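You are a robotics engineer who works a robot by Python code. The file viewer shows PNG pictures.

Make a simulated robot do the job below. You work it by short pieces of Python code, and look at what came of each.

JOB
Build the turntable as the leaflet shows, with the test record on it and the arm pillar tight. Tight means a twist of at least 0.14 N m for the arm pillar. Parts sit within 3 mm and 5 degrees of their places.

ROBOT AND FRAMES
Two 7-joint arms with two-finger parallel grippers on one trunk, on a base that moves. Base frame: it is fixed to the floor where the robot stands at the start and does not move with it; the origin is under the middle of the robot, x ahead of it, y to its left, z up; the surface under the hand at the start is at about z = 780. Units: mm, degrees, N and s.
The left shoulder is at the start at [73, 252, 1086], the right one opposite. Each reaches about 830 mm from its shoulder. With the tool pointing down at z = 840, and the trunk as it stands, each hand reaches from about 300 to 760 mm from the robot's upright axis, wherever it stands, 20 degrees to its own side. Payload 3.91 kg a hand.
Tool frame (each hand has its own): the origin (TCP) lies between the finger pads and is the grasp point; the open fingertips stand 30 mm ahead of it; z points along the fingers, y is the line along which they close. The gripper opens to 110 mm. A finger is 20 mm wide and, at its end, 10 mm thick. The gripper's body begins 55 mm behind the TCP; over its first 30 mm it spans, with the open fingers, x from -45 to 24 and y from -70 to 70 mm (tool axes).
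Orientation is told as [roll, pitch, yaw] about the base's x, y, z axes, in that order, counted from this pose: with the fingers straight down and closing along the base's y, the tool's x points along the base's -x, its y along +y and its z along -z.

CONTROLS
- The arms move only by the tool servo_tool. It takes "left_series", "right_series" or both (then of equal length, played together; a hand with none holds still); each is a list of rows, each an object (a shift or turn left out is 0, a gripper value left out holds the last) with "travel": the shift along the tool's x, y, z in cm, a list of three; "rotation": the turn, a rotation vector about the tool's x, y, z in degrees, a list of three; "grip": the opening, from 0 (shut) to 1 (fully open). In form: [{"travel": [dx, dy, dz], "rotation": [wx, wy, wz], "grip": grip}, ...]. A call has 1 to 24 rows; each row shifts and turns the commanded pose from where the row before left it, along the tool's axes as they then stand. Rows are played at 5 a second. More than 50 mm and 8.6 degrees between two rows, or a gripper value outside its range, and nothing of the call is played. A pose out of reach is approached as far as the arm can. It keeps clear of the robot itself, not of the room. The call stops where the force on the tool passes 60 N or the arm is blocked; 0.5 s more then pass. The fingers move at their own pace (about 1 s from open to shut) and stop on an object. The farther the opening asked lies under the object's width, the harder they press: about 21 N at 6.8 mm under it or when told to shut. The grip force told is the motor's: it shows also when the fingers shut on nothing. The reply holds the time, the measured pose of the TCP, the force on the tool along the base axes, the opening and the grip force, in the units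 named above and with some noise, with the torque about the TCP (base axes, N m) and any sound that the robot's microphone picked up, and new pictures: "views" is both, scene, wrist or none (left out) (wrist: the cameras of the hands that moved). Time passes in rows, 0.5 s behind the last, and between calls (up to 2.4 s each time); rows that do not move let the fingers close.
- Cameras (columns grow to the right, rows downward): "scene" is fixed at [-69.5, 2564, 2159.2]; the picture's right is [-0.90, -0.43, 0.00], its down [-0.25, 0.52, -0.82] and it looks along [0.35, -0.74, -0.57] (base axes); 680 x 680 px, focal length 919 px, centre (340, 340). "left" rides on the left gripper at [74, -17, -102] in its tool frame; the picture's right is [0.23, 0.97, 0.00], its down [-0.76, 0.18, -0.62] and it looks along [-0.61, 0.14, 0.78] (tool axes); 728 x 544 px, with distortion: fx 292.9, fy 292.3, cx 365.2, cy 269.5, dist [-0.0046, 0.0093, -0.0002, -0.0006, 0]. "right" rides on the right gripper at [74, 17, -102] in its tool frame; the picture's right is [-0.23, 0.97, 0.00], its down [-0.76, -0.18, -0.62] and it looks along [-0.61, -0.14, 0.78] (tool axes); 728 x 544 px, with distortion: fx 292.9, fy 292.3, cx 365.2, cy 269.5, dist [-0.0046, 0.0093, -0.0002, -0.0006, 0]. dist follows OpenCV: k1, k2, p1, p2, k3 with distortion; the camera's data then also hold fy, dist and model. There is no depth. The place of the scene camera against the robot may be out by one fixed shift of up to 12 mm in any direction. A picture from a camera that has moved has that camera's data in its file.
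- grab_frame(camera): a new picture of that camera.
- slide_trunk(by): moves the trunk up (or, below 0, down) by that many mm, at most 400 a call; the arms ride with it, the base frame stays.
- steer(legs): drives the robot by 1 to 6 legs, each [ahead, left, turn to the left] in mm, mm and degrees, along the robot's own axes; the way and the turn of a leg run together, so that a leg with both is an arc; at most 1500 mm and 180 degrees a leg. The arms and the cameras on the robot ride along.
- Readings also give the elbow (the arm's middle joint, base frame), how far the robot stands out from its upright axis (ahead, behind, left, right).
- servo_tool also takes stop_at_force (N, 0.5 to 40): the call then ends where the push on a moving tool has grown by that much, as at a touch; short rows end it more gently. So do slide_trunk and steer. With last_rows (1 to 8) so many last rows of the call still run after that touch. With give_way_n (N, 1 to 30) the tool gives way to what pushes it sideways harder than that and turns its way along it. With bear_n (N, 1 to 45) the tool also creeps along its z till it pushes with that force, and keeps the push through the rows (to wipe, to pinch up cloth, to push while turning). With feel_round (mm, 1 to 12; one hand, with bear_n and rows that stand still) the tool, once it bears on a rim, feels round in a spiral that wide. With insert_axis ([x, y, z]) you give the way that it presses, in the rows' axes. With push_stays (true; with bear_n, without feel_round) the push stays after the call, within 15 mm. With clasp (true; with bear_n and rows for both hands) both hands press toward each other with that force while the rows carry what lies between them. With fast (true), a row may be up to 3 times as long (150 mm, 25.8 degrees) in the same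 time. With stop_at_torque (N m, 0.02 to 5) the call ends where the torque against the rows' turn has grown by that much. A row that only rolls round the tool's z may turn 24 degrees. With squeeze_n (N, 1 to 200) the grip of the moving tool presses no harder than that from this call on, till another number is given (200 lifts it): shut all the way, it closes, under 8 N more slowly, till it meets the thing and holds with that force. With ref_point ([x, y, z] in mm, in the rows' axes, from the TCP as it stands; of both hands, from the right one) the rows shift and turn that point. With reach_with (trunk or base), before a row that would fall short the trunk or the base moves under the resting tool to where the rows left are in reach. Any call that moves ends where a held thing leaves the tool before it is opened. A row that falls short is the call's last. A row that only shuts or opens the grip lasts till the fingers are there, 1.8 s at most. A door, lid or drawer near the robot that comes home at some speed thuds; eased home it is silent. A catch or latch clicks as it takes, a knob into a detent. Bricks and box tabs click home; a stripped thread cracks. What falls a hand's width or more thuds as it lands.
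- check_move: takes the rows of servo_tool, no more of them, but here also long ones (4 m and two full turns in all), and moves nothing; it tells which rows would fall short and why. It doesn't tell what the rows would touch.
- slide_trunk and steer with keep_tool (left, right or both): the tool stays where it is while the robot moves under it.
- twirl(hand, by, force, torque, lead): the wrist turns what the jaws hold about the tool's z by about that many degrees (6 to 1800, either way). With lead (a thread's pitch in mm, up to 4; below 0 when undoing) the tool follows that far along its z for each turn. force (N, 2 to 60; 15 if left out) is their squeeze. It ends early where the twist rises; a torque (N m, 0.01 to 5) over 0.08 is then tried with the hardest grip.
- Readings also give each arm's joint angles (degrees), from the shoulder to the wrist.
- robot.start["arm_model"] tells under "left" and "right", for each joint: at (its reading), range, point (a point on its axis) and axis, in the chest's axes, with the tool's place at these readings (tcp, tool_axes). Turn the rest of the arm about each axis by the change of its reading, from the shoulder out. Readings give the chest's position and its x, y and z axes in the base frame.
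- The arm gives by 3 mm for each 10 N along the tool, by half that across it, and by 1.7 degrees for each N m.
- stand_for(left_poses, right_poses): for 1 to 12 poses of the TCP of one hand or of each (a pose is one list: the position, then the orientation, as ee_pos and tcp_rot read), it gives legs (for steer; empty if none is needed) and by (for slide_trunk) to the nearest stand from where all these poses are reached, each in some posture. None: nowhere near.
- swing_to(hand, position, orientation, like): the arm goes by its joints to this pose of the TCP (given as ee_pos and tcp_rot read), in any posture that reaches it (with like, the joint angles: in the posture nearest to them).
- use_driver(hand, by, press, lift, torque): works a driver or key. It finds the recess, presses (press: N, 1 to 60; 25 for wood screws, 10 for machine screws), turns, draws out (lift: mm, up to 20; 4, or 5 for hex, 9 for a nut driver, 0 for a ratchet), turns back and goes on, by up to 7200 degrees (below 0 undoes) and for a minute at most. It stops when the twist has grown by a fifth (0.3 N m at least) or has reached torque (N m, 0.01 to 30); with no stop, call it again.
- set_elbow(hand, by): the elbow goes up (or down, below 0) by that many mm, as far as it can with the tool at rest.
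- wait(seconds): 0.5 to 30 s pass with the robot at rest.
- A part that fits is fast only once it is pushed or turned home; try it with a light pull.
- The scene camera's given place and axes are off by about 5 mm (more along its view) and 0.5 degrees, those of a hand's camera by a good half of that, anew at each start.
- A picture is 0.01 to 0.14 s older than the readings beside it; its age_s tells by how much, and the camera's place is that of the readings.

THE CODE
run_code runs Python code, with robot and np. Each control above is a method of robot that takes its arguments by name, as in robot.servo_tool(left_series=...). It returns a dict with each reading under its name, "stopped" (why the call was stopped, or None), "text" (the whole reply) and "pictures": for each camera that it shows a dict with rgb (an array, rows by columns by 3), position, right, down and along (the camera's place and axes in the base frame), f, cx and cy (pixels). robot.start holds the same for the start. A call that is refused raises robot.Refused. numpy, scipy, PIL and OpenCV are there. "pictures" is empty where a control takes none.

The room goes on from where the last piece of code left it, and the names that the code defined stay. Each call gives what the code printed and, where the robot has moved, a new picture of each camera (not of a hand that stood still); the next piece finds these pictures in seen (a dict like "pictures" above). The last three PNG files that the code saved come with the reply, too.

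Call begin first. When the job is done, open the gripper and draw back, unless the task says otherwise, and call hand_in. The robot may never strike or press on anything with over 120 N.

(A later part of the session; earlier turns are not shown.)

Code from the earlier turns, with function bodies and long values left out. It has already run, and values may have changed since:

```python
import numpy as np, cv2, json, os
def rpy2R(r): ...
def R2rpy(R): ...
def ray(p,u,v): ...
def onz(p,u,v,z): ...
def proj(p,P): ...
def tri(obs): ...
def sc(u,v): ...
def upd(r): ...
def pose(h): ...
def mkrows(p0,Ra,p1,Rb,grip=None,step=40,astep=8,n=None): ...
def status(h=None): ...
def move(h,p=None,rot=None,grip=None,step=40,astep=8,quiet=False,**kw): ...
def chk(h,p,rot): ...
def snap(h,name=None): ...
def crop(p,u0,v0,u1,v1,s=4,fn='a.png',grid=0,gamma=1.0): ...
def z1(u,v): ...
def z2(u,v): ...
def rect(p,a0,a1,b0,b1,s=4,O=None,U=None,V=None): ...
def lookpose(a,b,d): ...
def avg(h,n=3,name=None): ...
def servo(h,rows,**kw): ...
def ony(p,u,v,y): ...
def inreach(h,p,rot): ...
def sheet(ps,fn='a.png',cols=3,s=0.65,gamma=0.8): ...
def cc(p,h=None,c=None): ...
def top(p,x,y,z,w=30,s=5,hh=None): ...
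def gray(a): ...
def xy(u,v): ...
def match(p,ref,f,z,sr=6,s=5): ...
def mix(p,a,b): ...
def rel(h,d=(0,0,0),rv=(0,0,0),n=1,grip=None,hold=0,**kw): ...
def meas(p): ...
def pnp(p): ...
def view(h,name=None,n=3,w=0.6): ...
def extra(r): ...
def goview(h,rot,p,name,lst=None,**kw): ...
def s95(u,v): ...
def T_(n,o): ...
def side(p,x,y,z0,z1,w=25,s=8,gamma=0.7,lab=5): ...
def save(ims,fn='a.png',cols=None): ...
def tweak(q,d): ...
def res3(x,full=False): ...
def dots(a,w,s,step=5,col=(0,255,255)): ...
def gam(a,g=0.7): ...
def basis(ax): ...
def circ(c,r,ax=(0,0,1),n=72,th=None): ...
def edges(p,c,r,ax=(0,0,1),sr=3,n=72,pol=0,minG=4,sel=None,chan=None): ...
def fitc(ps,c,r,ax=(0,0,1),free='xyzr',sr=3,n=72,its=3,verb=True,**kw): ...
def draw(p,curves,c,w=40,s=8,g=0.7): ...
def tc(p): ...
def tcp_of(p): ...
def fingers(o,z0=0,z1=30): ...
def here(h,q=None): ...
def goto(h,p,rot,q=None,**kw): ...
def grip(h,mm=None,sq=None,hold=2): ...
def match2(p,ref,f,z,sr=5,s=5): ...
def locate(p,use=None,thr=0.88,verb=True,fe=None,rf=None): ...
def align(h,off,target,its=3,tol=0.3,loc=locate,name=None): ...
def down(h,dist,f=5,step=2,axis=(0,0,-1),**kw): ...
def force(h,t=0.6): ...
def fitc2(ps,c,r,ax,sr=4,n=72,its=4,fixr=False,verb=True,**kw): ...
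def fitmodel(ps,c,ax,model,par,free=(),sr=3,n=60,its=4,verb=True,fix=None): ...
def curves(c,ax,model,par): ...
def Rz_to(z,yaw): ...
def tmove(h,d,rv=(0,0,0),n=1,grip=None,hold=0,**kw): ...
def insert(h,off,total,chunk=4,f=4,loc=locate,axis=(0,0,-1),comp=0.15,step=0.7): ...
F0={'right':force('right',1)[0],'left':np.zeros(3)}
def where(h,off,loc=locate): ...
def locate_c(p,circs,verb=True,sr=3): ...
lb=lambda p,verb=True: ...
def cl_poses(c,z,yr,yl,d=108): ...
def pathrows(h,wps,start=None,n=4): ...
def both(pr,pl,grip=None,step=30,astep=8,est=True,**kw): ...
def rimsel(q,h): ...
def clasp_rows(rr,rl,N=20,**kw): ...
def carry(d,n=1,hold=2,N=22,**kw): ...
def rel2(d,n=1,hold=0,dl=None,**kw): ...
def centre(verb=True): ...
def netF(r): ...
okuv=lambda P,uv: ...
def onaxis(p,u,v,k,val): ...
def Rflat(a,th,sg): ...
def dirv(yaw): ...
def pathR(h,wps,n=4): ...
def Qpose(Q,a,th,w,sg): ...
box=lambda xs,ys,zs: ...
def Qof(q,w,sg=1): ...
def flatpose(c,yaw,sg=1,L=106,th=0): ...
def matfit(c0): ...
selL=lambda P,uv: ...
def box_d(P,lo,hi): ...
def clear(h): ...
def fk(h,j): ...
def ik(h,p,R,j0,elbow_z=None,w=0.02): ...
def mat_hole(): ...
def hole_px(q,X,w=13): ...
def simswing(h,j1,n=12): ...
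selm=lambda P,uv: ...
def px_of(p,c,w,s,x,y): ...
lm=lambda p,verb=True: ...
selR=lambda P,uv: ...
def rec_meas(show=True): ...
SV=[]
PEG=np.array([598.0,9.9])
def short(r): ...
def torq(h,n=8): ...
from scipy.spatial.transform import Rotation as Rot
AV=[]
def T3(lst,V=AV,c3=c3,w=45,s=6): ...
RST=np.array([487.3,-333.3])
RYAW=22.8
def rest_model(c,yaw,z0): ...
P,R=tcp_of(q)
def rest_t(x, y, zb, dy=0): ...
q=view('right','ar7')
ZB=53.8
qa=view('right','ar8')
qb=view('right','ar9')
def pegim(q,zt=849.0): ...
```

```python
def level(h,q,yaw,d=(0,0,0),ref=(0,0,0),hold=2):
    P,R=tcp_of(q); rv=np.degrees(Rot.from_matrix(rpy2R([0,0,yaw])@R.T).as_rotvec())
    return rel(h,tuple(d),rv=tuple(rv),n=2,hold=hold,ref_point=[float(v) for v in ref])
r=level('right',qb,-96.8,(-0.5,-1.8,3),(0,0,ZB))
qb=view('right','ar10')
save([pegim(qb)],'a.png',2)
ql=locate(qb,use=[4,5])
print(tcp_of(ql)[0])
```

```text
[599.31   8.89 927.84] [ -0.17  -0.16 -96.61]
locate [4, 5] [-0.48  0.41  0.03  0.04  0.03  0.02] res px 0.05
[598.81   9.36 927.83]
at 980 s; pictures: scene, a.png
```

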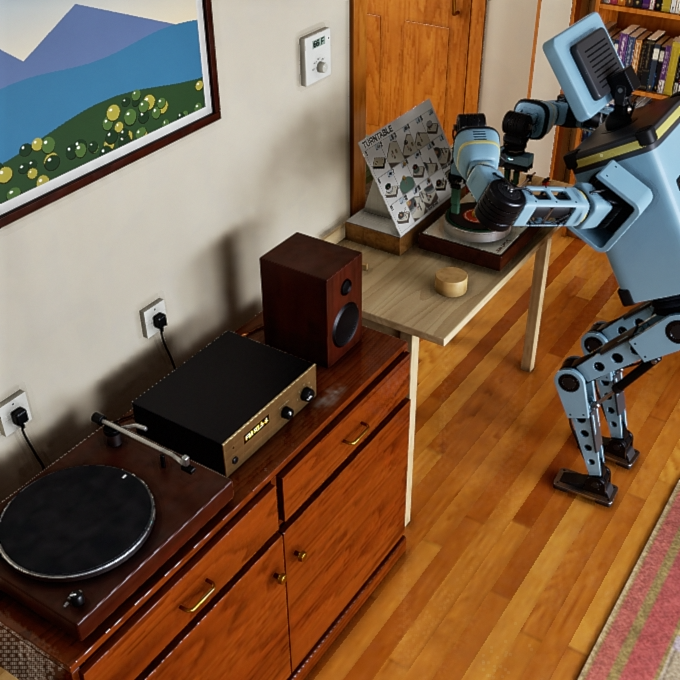

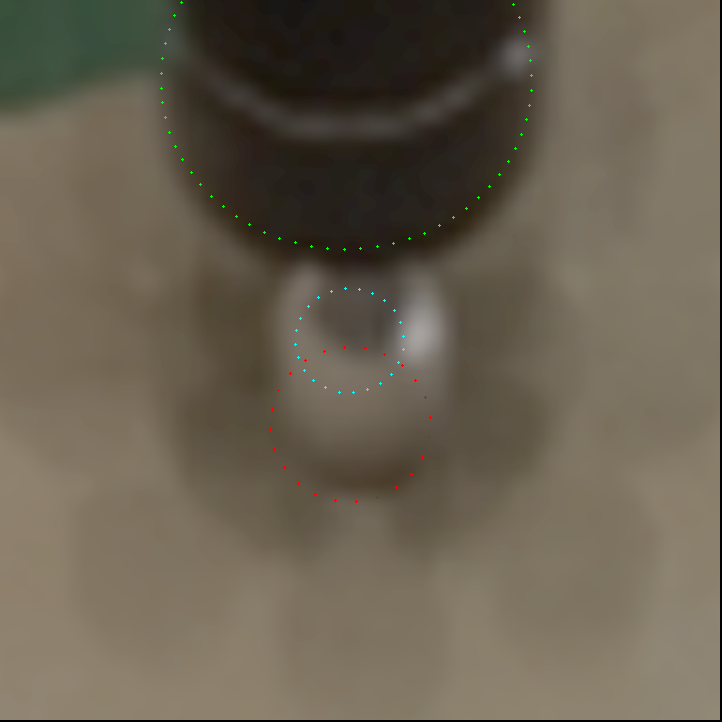

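```python
loc45=lambda p,**k: locate(p,use=[4,5],verb=False)
Pl,Rl=tcp_of(ql); PEGT=(Pl+Rl@np.array([0.3,0,ZB]))[:2]+np.array([-0.25,-0.1]); print(PEGT)
r=rel('right',(-0.25,-0.1,-18),n=4,hold=2,stop_at_force=5)
for it in range(2):
    ql=loc45(view('right')); Pl,Rl=tcp_of(ql); b=Pl+Rl@np.array([0.3,0,ZB]); e=PEGT-b[:2]; print(np.round(b,2),np.round(e,2))
    if np.linalg.norm(e)<0.3: break
    r=rel('right',(e[0],e[1],0),hold=2)
F0['right']=force('right',1)[0]
r=down('right',16,f=4,step=0.7); 
print(force('right',0.8))
q=view('right','ar11'); ql=loc45(q); Pl,Rl=tcp_of(ql); print(Pl,'base z',Pl[2]-ZB)
save([draw(tc(q),rest_t(0.3,0,ZB),[0,0,25],60,7,g=0.45)],'a.png')
```

```text
[598.39   9.47]
[598.06   8.91 856.62] [0.33 0.55]
[598.07   8.92 856.62] [0.32 0.55]
  >> stopped in row 10 (right hand): the force on the tool changed by as much as was asked; the commanded pose now lies on the row's line, as far along as the tool got
right pos [599.6, 11.3, 906.6] rot [-0.1, -0.2, -96.6] F [0.0, 0.8, 1.3] T [-0.05, 0.02, -0.01] open 13.9 gf 19.8 stop stopped in row 10 (right hand): the force on the tool changed by as much as was asked; the commanded pose now lies on the row's line, as far along as the tool got t 987.9
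(array([0.2 , 0.04, 0.51]), array([0.02, 0.  , 0.  ]))
[598.98  10.39 906.12] base z 852.3203816011744
at 989 s; pictures: scene, right, a.png
```

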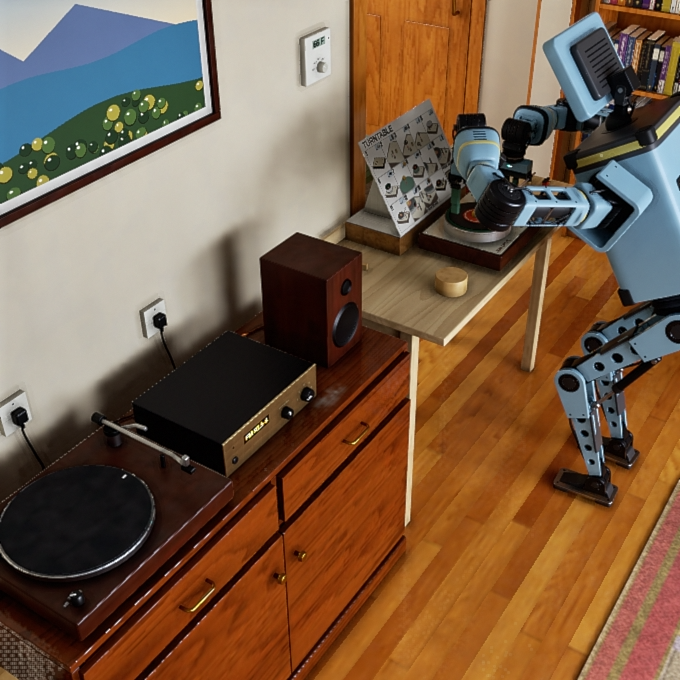

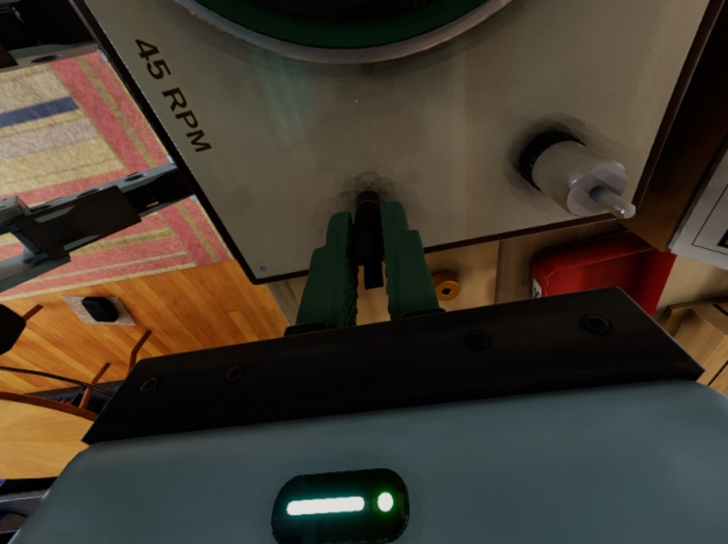

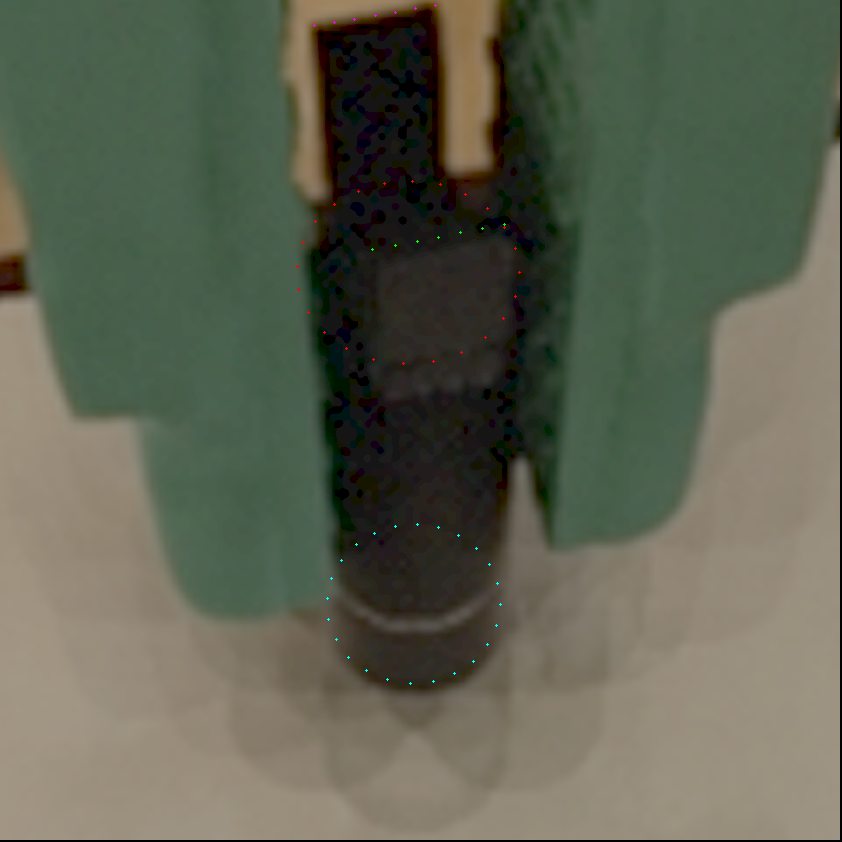

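```python
b=Pl+Rl@np.array([0.3,0,ZB]); e=PEGT-b[:2]; print(b,e)
r=rel('right',(e[0],e[1],2.0),n=2,hold=3)
ql=loc45(view('right')); Pl,Rl=tcp_of(ql); b=Pl+Rl@np.array([0.3,0,ZB]); e=PEGT-b[:2]; print(np.round(b,2),np.round(e,2))
r=rel('right',(e[0]*0.7,e[1]*0.7,-1.0),n=2,hold=2,stop_at_force=4)
r=down('right',14,f=4,step=0.7); 
print(force('right',0.8))
q=view('right','ar11'); ql=loc45(q); Pl,Rl=tcp_of(ql); print(Pl+Rl@np.array([0.3,0,ZB]))
save([draw(tc(q),rest_t(0.3,0,ZB),[0,0,25],60,7,g=0.45)],'a.png')
```

```text
[598.81  10.56 852.32] [-0.42 -1.09]
[599.16   9.61 853.49] [-0.77 -0.15]
  >> heard: snap
right pos [598.1, 8.4, 894.5] rot [-0.1, -0.2, -96.6] F [-1.3, 0.5, 2.8] T [-0.15, -0.05, -0.01] open 13.9 gf 19.1 stop None t 996.1
(array([-0.49,  0.66,  2.23]), array([ 0.  , -0.02,  0.  ]))
[597.98   9.02 840.45]
at 998 s; pictures: scene, right, a.png
```

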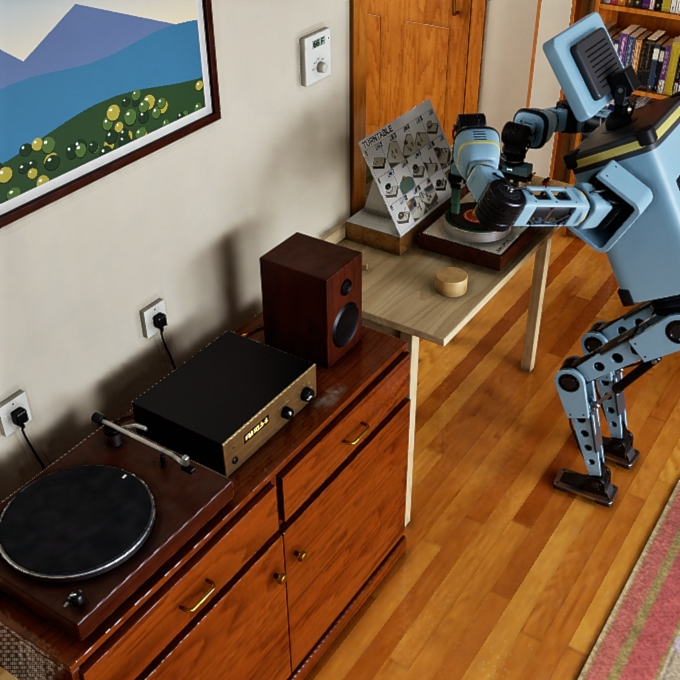

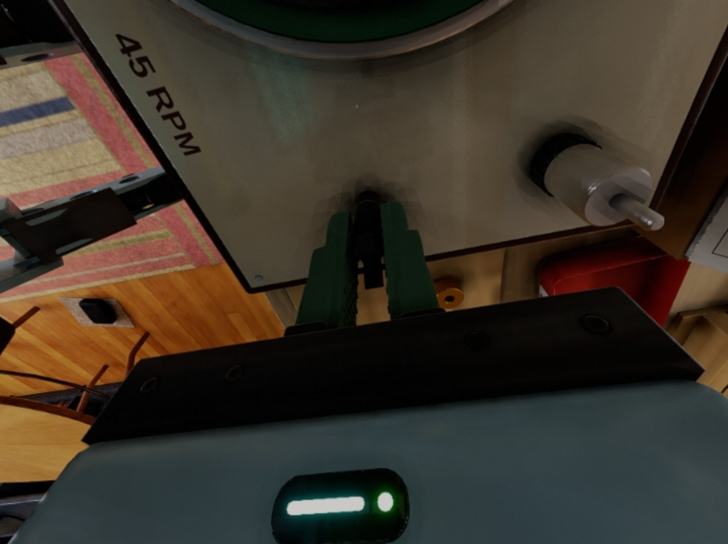

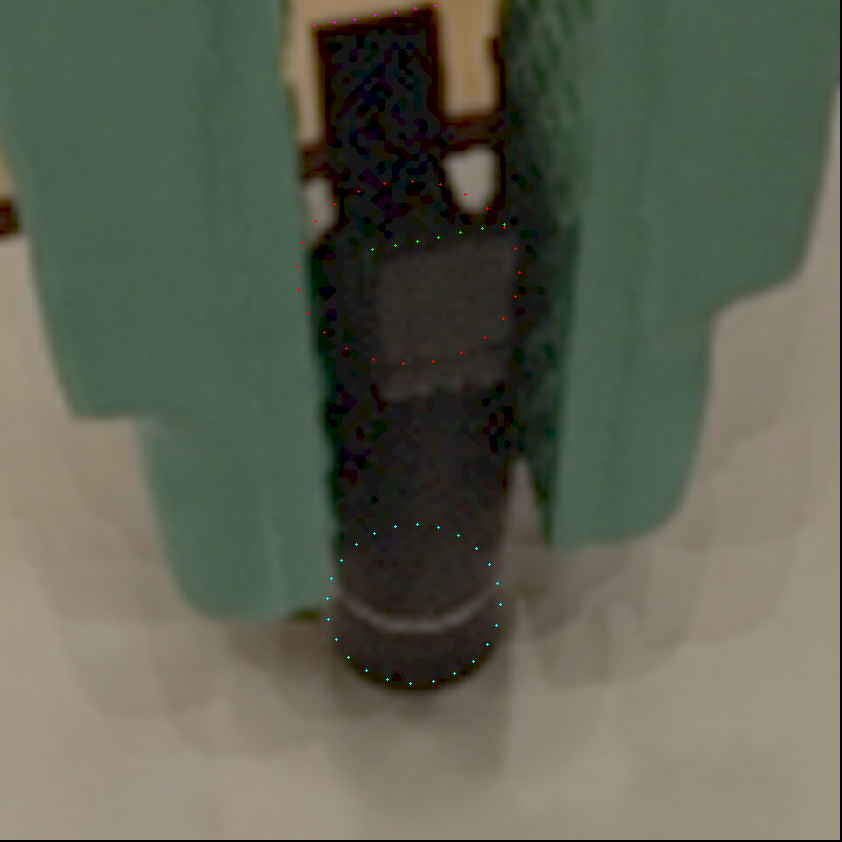

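```python
r=down('right',4,f=6,step=0.4)
ql=loc45(view('right')); print(tcp_of(ql)[0][2]-ZB)
r=down('right',2.4,f=3.5,step=0.3,axis=(0,0,1))
print(force('right',0.8)); ql=loc45(view('right')); print(tcp_of(ql)[0][2]-ZB)
grip('right',40)
r=rel('right',(0,0,65),n=5)
grip('right',90)
FV=[]
goview('right',[0,0,-96.8],[640,-55,950],'fk0',FV)
goview('right',[0,0,-7],[660,5,950],'fk1',FV)
goview('right',[0,0,-7],[590,10,950],'fk2',FV)
goview('right',[0,0,-7],[720,-5,955],'fk3',FV)
PEG=np.array([598.2,9.2])
ims=[draw(q,rest_model(PEG,83.3,840),[PEG[0],PEG[1],885],45,6,g=0.45) for q in FV[:3]]
ims+=[draw(q,[circ([698.3,-1.8,883],12),circ([698.3,-1.8,902],3,n=24),circ([698.3,-1.8,840],14)],[698.3,-1.8,885],45,6,g=0.6) for q in (FV[0],FV[1],FV[3])]
save(ims,'a.png',3)
```

```text
>> stopped in row 8 (right hand): the force on the tool changed by as much as was asked; the commanded pose now lies on the row's line, as far along as the tool got
right pos [597.9, 8.6, 894.7] rot [-0.1, -0.2, -96.6] F [0.6, -0.2, -0.3] T [0.01, 0.01, 0.01] open 13.9 gf 19.8 stop stopped in row 8 (right hand): the force on the tool changed by as much as was asked; the commanded pose now lies on the row's line, as far along as the tool got t 999.6
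840.4456833788133
  >> stopped in row 5 (right hand): the force on the tool changed by as much as was asked; the commanded pose now lies on the row's line, as far along as the tool got
right pos [597.9, 8.6, 894.7] rot [-0.1, -0.2, -96.6] F [0.1, 0.4, 0.2] T [0.01, -0.08, 0.01] open 13.9 gf 19.5 stop stopped in row 5 (right hand): the force on the tool changed by as much as was asked; the commanded pose now lies on the row's line, as far along as the tool got t 1001.6
(array([ 0.06,  0.08, -0.26]), array([ 0.05, -0.01, -0.02]))
840.4483174635202
right pos [598.9, 10.0, 894.7] rot [-0.1, -0.2, -96.6] F [0.5, 0.0, -0.7] T [-0.02, 0.01, -0.01] open 39.9 gf 0.1 stop None t 1003.9
right pos [598.6, 8.9, 959.0] rot [-0.1, -0.2, -96.6] F [0.4, -0.7, -0.7] T [0.04, 0.02, -0.01] open 90.1 gf 0.1 stop None t 1006.5
right pos [639.5, -54.4, 948.9] rot [-0.1, -0.1, -97.0] F [0.4, -0.8, -0.3] T [-0.02, 0.0, 0.02] open 90.1 gf 0.1 stop None t 1007.4
[490.9, -319.6, 1092.6]
right pos [661.9, 3.4, 951.4] rot [0.3, 0.2, -6.6] F [0.0, 0.3, 0.4] T [0.0, -0.02, 0.0] open 90.1 gf 0.0 stop None t 1010.8
[517.4, -265.5, 1090.9]
right pos [590.7, 8.2, 952.0] rot [-0.1, -0.3, -6.8] F [1.0, 0.1, -1.2] T [-0.01, -0.01, 0.0] open 90.1 gf 0.1 stop None t 1012.2
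[508.7, -284.6, 1093.8]
right pos [720.8, -3.3, 954.8] rot [0.0, -0.1, -7.3] F [-0.7, -0.6, -0.5] T [0.01, 0.0, 0.02] open 90.1 gf 0.1 stop None t 1014.0
[527.2, -238.1, 1097.0]
at 1015 s; pictures: scene, right, a.png
```

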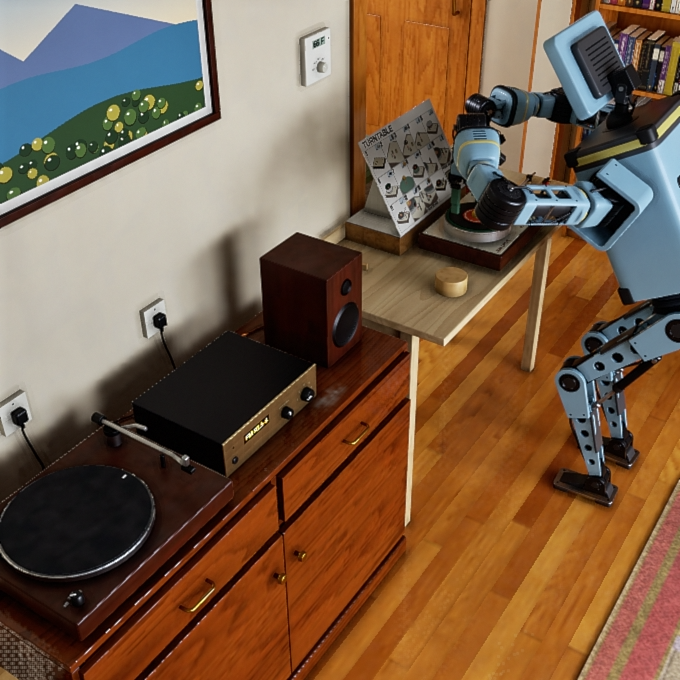

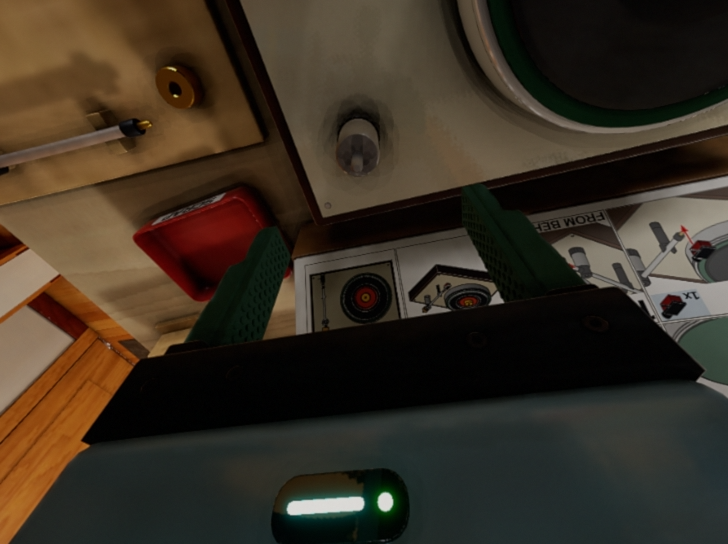

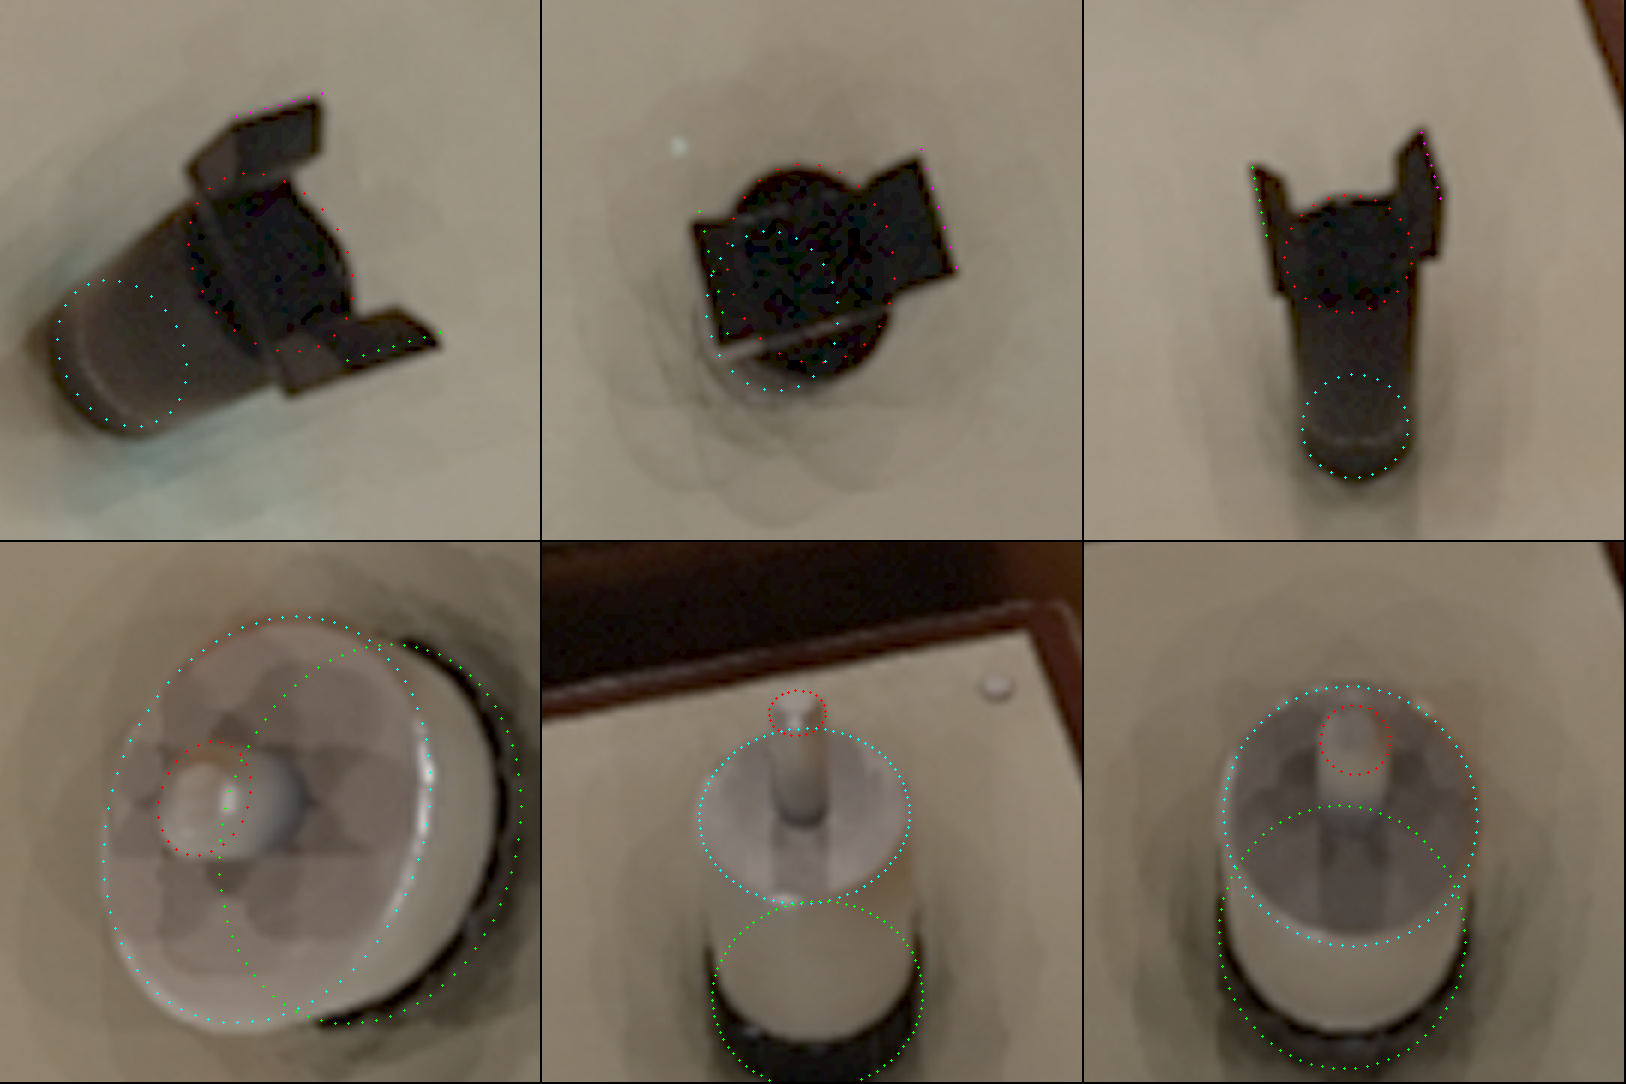

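```python
PILL=np.array([698.4,-1.5])
move('right',[640,-150,950],[0,0,-50])
TV=[]
goview('right',[0,0,-98],[625,-262,880],'ta0',TV)
goview('right',[0,0,-98],[615,-345,875],'ta1',TV)
goview('right',[0,0,-8],[620,-320,872],'ta2',TV)
goview('right',[0,0,-8],[650,-170,872],'ta3',TV)
goview('right',[0,0,65],[585,-300,872],'ta4',TV)
save([np.ascontiguousarray(gam(q['rgb'],0.6)[::-1,::-1]) for q in TV],'a.png',2)
```

```text
right pos [641.0, -148.2, 948.3] rot [-0.3, 0.0, -50.3] F [0.3, 0.0, 0.0] T [0.01, 0.01, -0.03] open 90.1 gf 0.1 stop None t 1016.2
right pos [623.4, -264.9, 880.1] rot [-0.2, 0.2, -97.7] F [0.4, 0.7, 0.3] T [0.01, 0.01, 0.02] open 90.1 gf 0.1 stop None t 1017.9
[363.8, -429.5, 1057.3]
right pos [615.8, -344.6, 875.1] rot [0.1, -0.1, -97.9] F [0.2, -0.4, 0.0] T [0.01, -0.01, 0.02] open 90.1 gf 0.1 stop None t 1019.5
[323.6, -447.9, 1060.7]
right pos [618.8, -319.7, 872.0] rot [0.1, 0.1, -8.1] F [-0.7, 0.2, -0.8] T [-0.01, 0.02, -0.02] open 90.1 gf 0.1 stop None t 1022.8
[339.5, -445.5, 1061.3]
right pos [650.1, -170.0, 872.3] rot [-0.1, -0.1, -8.1] F [0.2, 0.0, -0.5] T [0.02, -0.01, 0.0] open 90.1 gf 0.2 stop None t 1024.7
[430.0, -387.0, 1048.6]
NOT [585, -300, 872] right hand would fall short: row 6, 7, 8 (row 6: joint 7 at its end (1 is at the shoulder); short by 20.0 mm and 12.0 degrees; another posture of the arm reaches the last pose; with reach_with the robot looks for a place from which the rows are in reach)
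at 1025 s; pictures: scene, right, a.png
```

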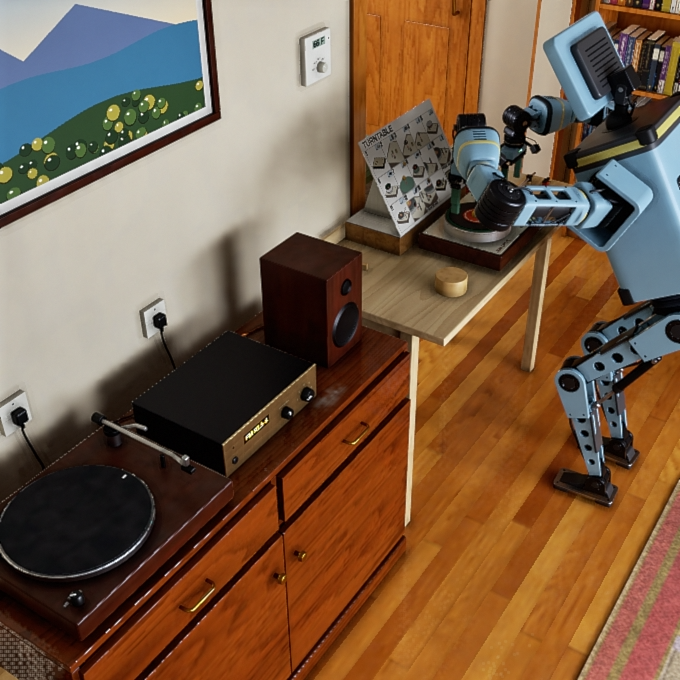

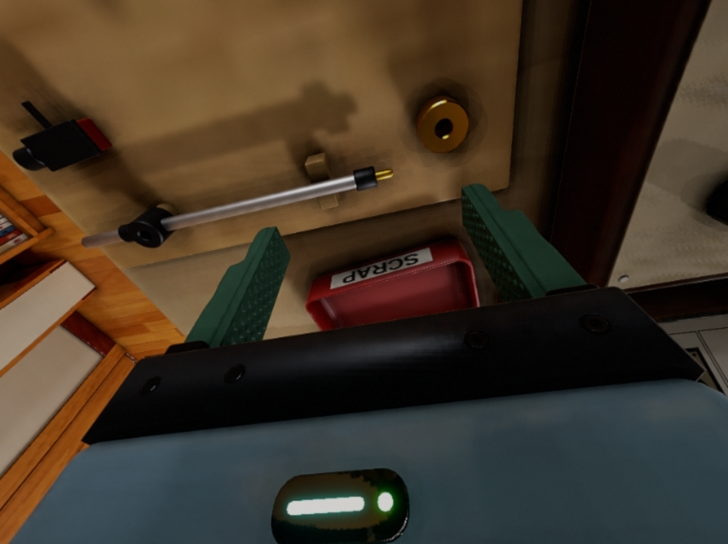

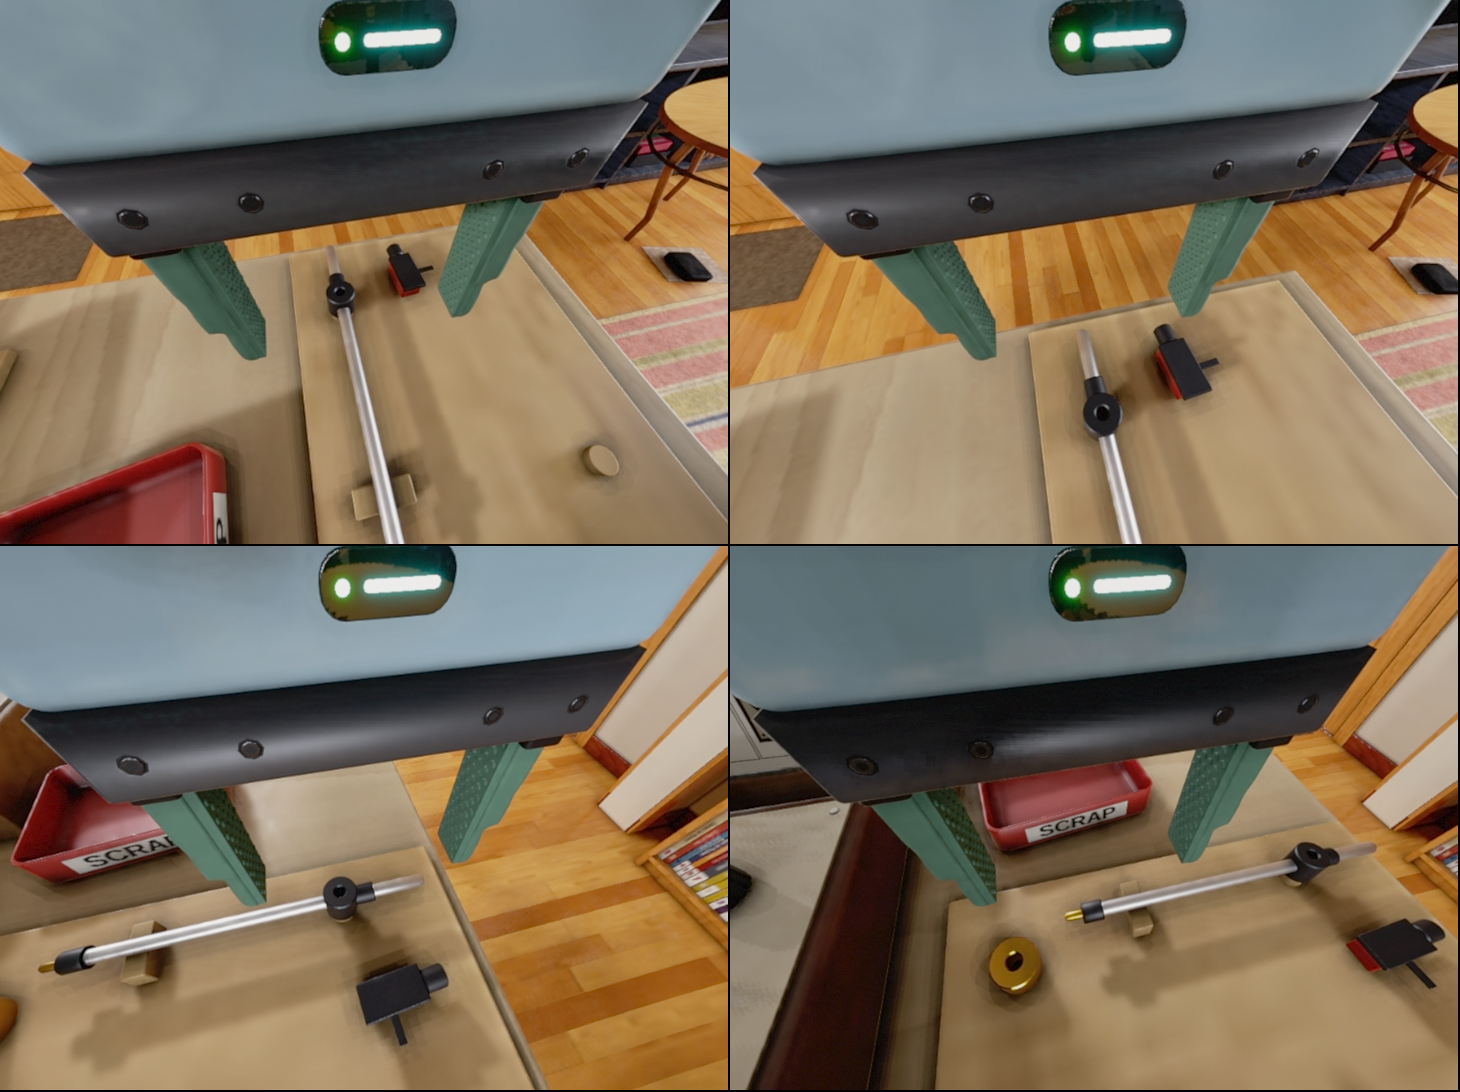

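```python
res=fitc(TV[:3],[621.4,-309.9,815],8.7,free='xyzr',sr=3)
HUB=res[:3]
ua=np.array(dirv(81.9))
def arm_model(H,u,zt):
    # H: hub top centre; zt: tube axis z
    Z=np.array([0,0,1.]); A=np.array([H[0],H[1],zt]); cs=[circ(H,9),circ(H,3,n=24),circ([H[0],H[1],zt-10],9)]
    cs.append(np.vstack([circ(A+u*s_,r_,u,16) for s_,r_ in [(-52,3.75),(-20,4.8),(136,4.6),(147,4.6),(158,1.5)]]))
    return cs
ims=[draw(q,arm_model(HUB,ua,806),HUB-ua*15,65,5,g=0.55) for q in TV[:3]]
ims+=[draw(q,arm_model(HUB,ua,806),np.array([HUB[0],HUB[1],806])+ua*145,40,8,g=0.55) for q in (TV[2],TV[3],SV[1])]
save(ims,'a.png',3)
```

```text
circle [ 622.17 -309.4   812.8     9.11] n 131 med 0.55
at 1025 s; pictures: a.png
```

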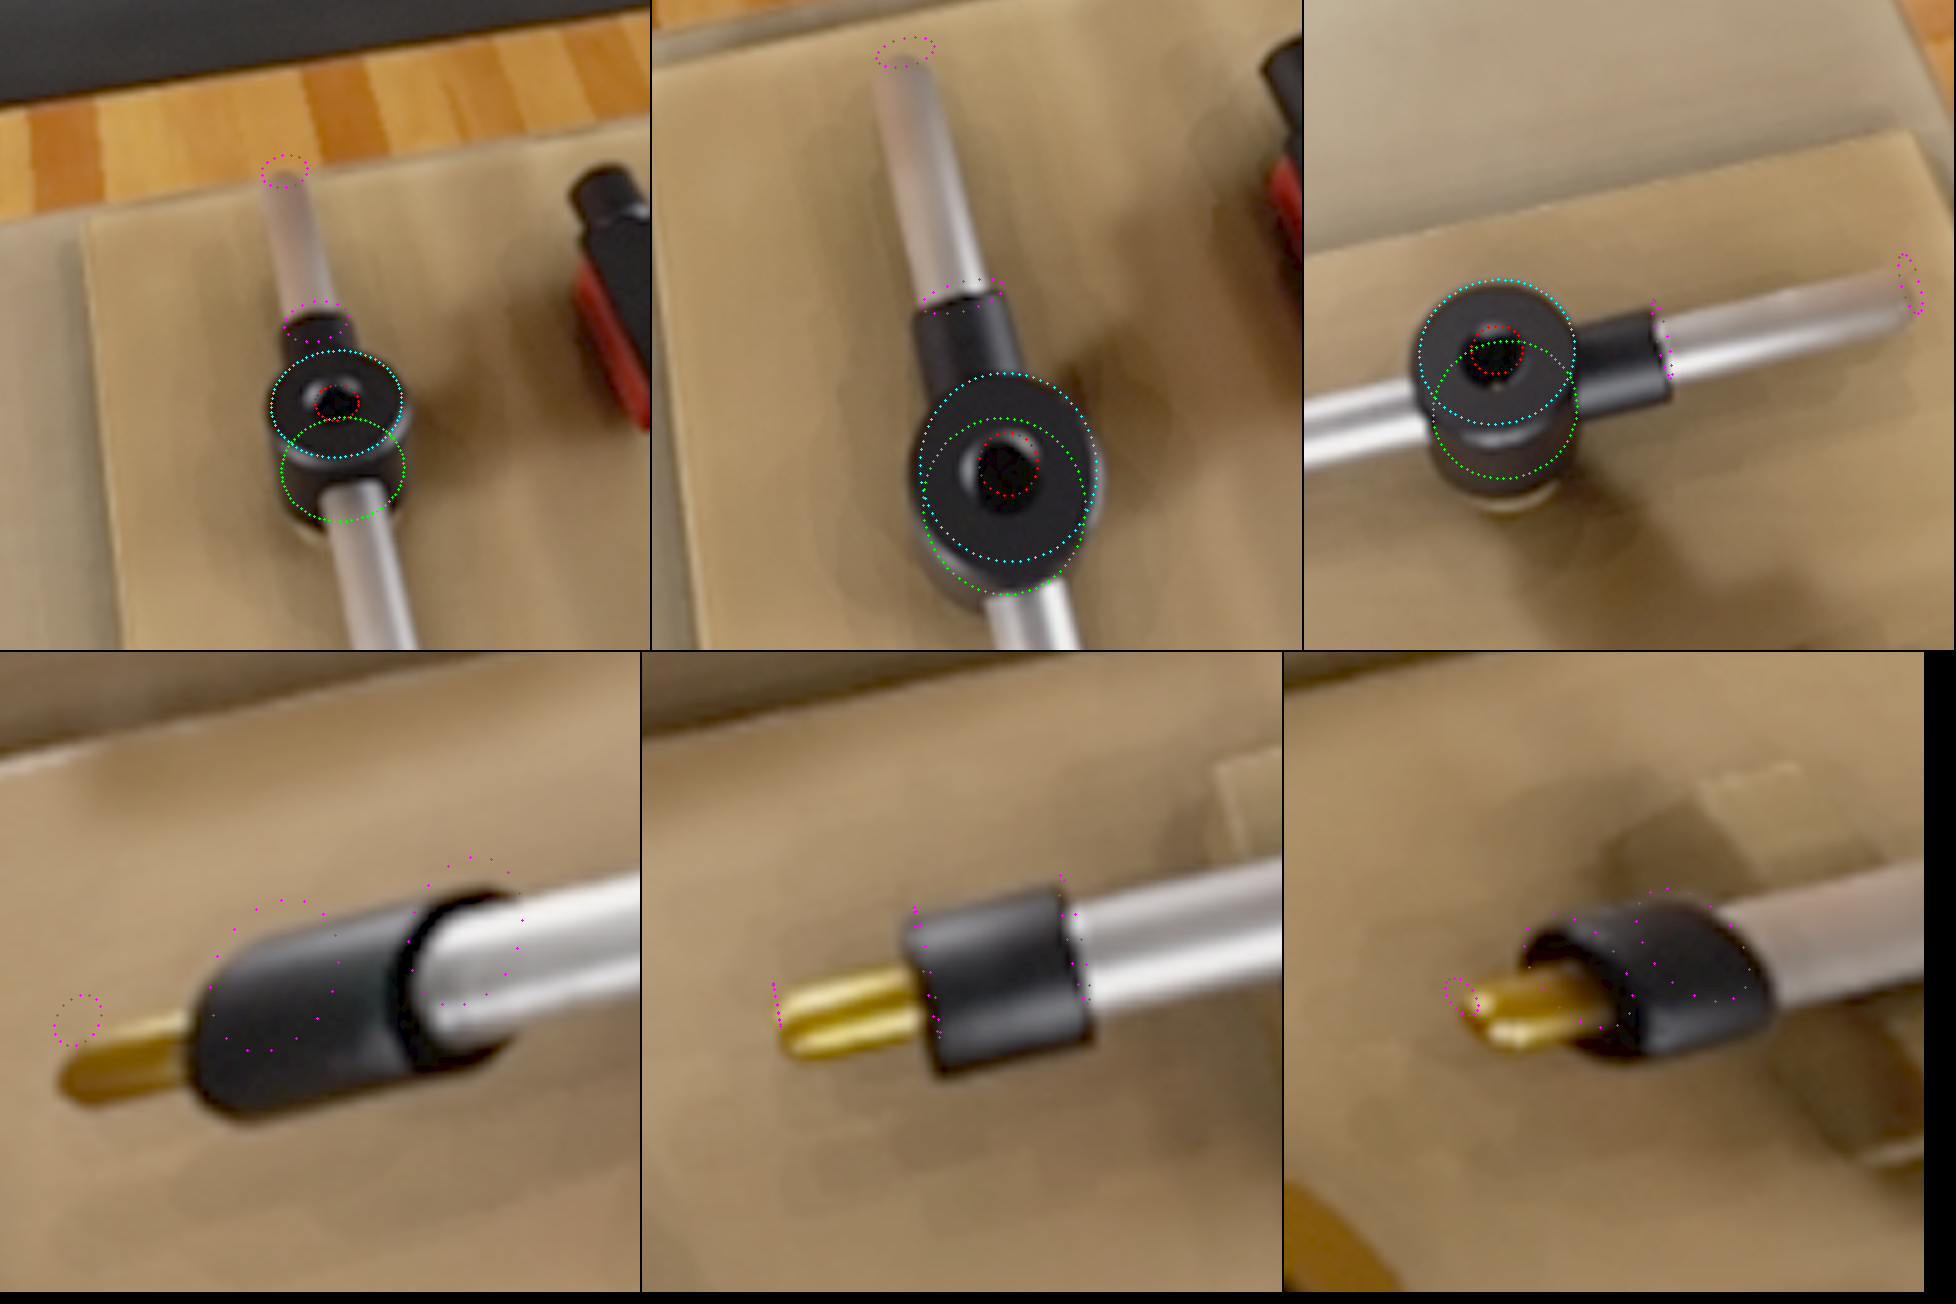

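```python
cA=np.array([HUB[0],HUB[1],806])+ua*145
V3=[TV[2],TV[3],SV[1]]
tip=T3([(0,(57,428)),(1,(136,373)),(2,(183,357))],V3,cA,40,8)
cB=HUB-ua*15
end=T3([(0,(287,175)),(1,(252,58)),(2,(610,293))],TV,cB,65,5)
bore=T3([(0,(335,402)),(1,(353,475)),(2,(190,355))],TV,cB,65,5)
d=tip-end; print(np.linalg.norm(d),np.degrees(np.arctan2(d[1],d[0])),np.degrees(np.arcsin(d[2]/np.linalg.norm(d))), np.linalg.norm((tip-bore)[:2]),np.linalg.norm((end-bore)[:2]))
AYAW=np.degrees(np.arctan2(d[1],d[0]))
yg=AYAW-180
grip('right',36)
move('right',[bore[0],bore[1],880],[0,0,yg])
r=move('right',[bore[0],bore[1],828],[0,0,yg],step=7,stop_at_force=5)
q=view('right','ta5'); P,R=tcp_of(q); print(P,R2rpy(R)); t=tc(q)
def arm_t(x,y,ztop,dy=0):
    u=np.array([np.cos(np.radians(dy)),np.sin(np.radians(dy)),0]); A=np.array([x,y,ztop+9.5])
    cs=[circ([x,y,ztop],9.5),circ([x,y,ztop],3.6,n=24),circ([x,y,ztop+19],9.5)]
    cs.append(np.vstack([circ(A+u*s_,r_,u,16) for s_,r_ in [(-52,3.75),(-20,4.8),(20,3.75),(40,3.75),(60,3.75),(80,3.75)]]))
    return cs
save([draw(t,arm_t(0,0,P[2]-813),[20,0,20],130,4,g=0.5)],'a.png')
```

```text
[ 642.58 -152.47  805.6 ] [1.47, 0.52, 0.95]
[ 614.51 -361.57  803.85] [0.37, 0.49, 0.17]
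[ 622.34 -309.03  812.38] [0.62, 0.65, 0.5]
210.9854712102282 82.35556408058015 0.4747318463368597 157.86186134516353 53.12377907331277
right pos [650.1, -170.4, 872.6] rot [0.0, -0.1, -7.8] F [0.4, -0.2, -0.7] T [0.02, 0.0, 0.02] open 36.0 gf 0.1 stop None t 1026.4
right pos [622.5, -307.7, 881.8] rot [0.1, 0.1, -97.9] F [-0.8, -0.1, -0.2] T [0.0, -0.02, -0.03] open 36.0 gf 0.1 stop None t 1029.3
right pos [621.7, -310.6, 825.2] rot [0.2, 0.0, -97.9] F [-0.3, -0.3, 0.5] T [-0.01, -0.01, 0.02] open 36.0 gf 0.0 stop None t 1031.8
[ 622.06 -310.88  825.25] [  0.15   0.06 -97.77]
at 1032 s; pictures: scene, right, a.png
```

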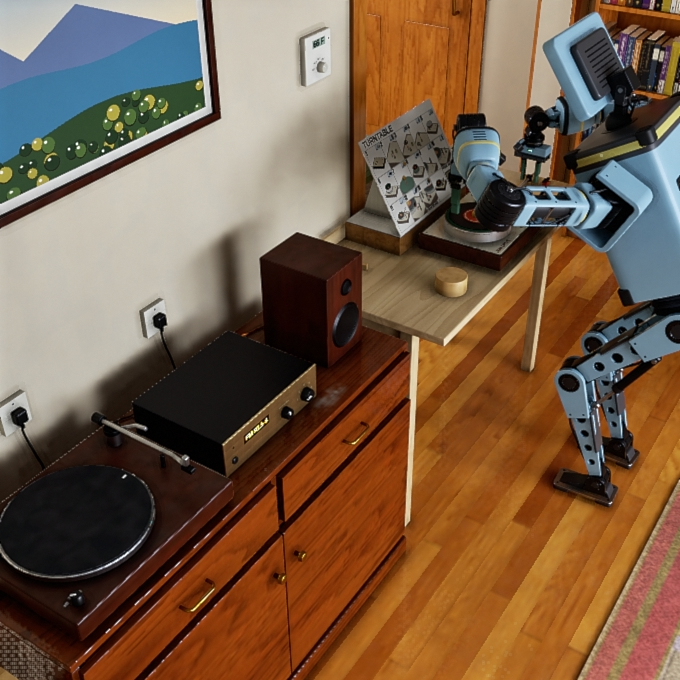

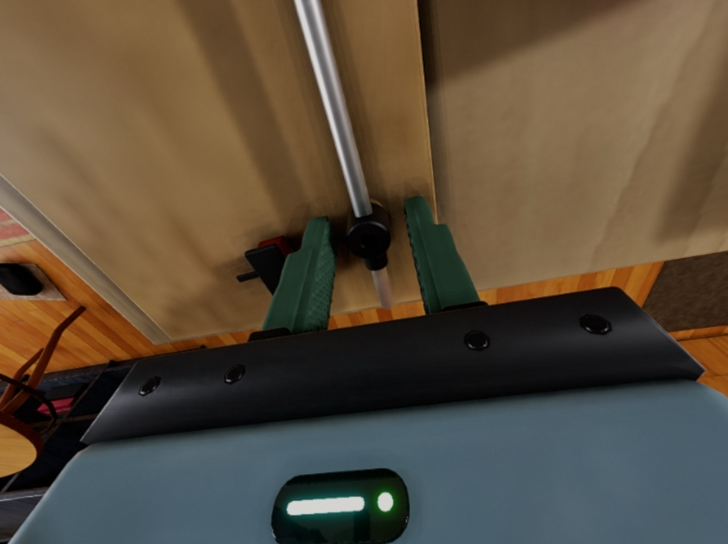

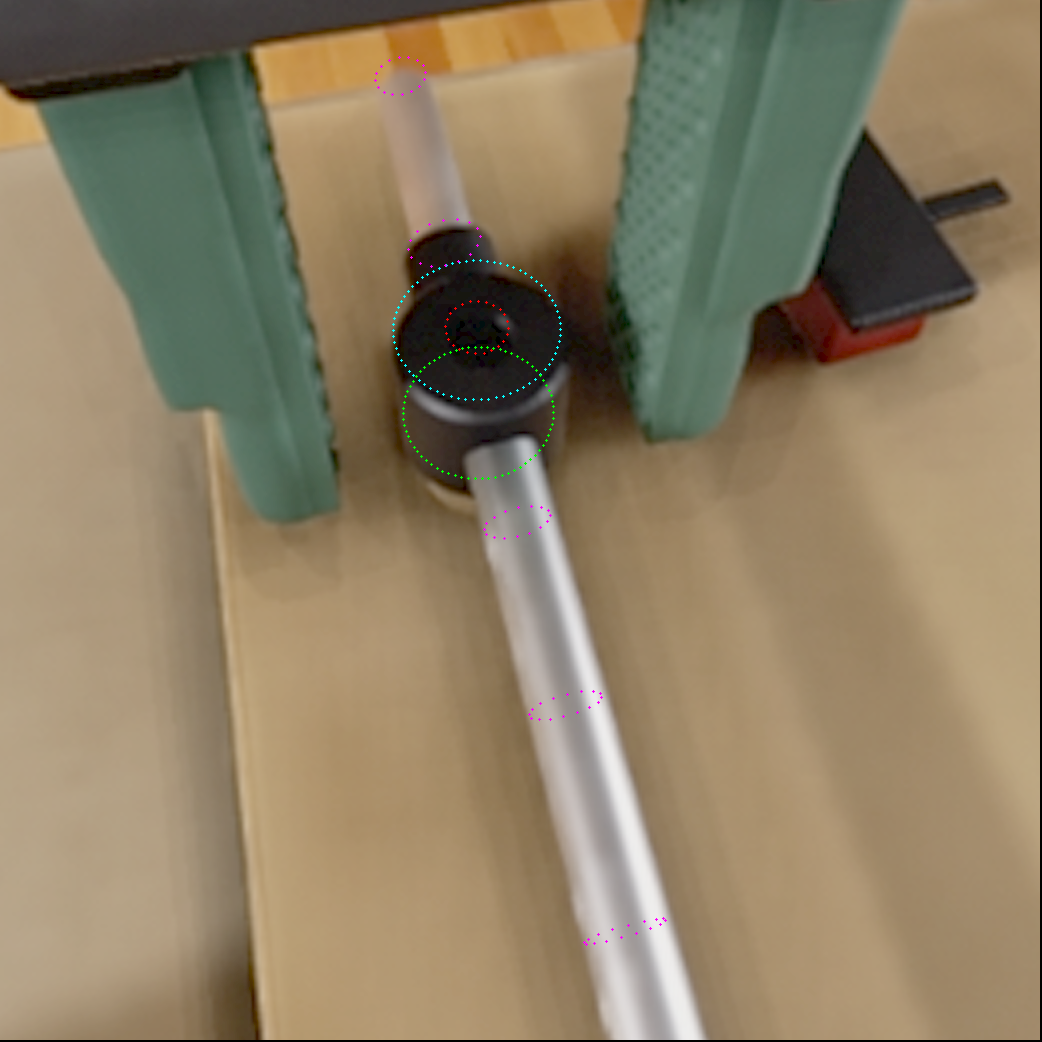

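```python
r=tmove('right',(1.5,-0.2,-2.0),n=2,hold=2)
q=view('right','ta6'); P,R=tcp_of(q); print(P); ZT=P[2]-812.8
grip('right',0,6); grip('right',0,200)
q6=view('right')
r=rel('right',(0,0,14),n=7,stop_at_force=5); status('right')
r=rel('right',(0,0,40),n=4)
q=view('right','ta7'); t=tc(q)
print(ZT,force('right',1))
save([draw(tc(x),arm_t(0,0,ZT),[20,0,20],130,3,g=0.5) for x in (q6,q)],'a.png',2)
```

```text
[ 621.78 -309.31  828.32]
right pos [622.1, -309.1, 828.7] rot [-0.3, -0.2, -97.9] F [0.0, 0.2, 0.0] T [-0.03, -0.01, 0.01] open 19.7 gf 6.3 stop None t 1035.9
right pos [622.1, -309.0, 828.7] rot [-0.3, -0.2, -97.8] F [0.0, 0.1, -0.2] T [0.02, 0.03, 0.02] open 19.0 gf 21.1 stop None t 1036.6
right pos [622.5, -307.9, 841.5] rot [-0.3, -0.2, -97.8] F [-0.4, 0.0, 0.0] T [0.0, -0.01, 0.01] open 19.0 gf 21.1 stop None t 1039.0
15.52000687828513 (array([ 0.11, -0.04, -0.19]), array([-0.01,  0.  ,  0.01]))
at 1042 s; pictures: scene, right, a.png
```

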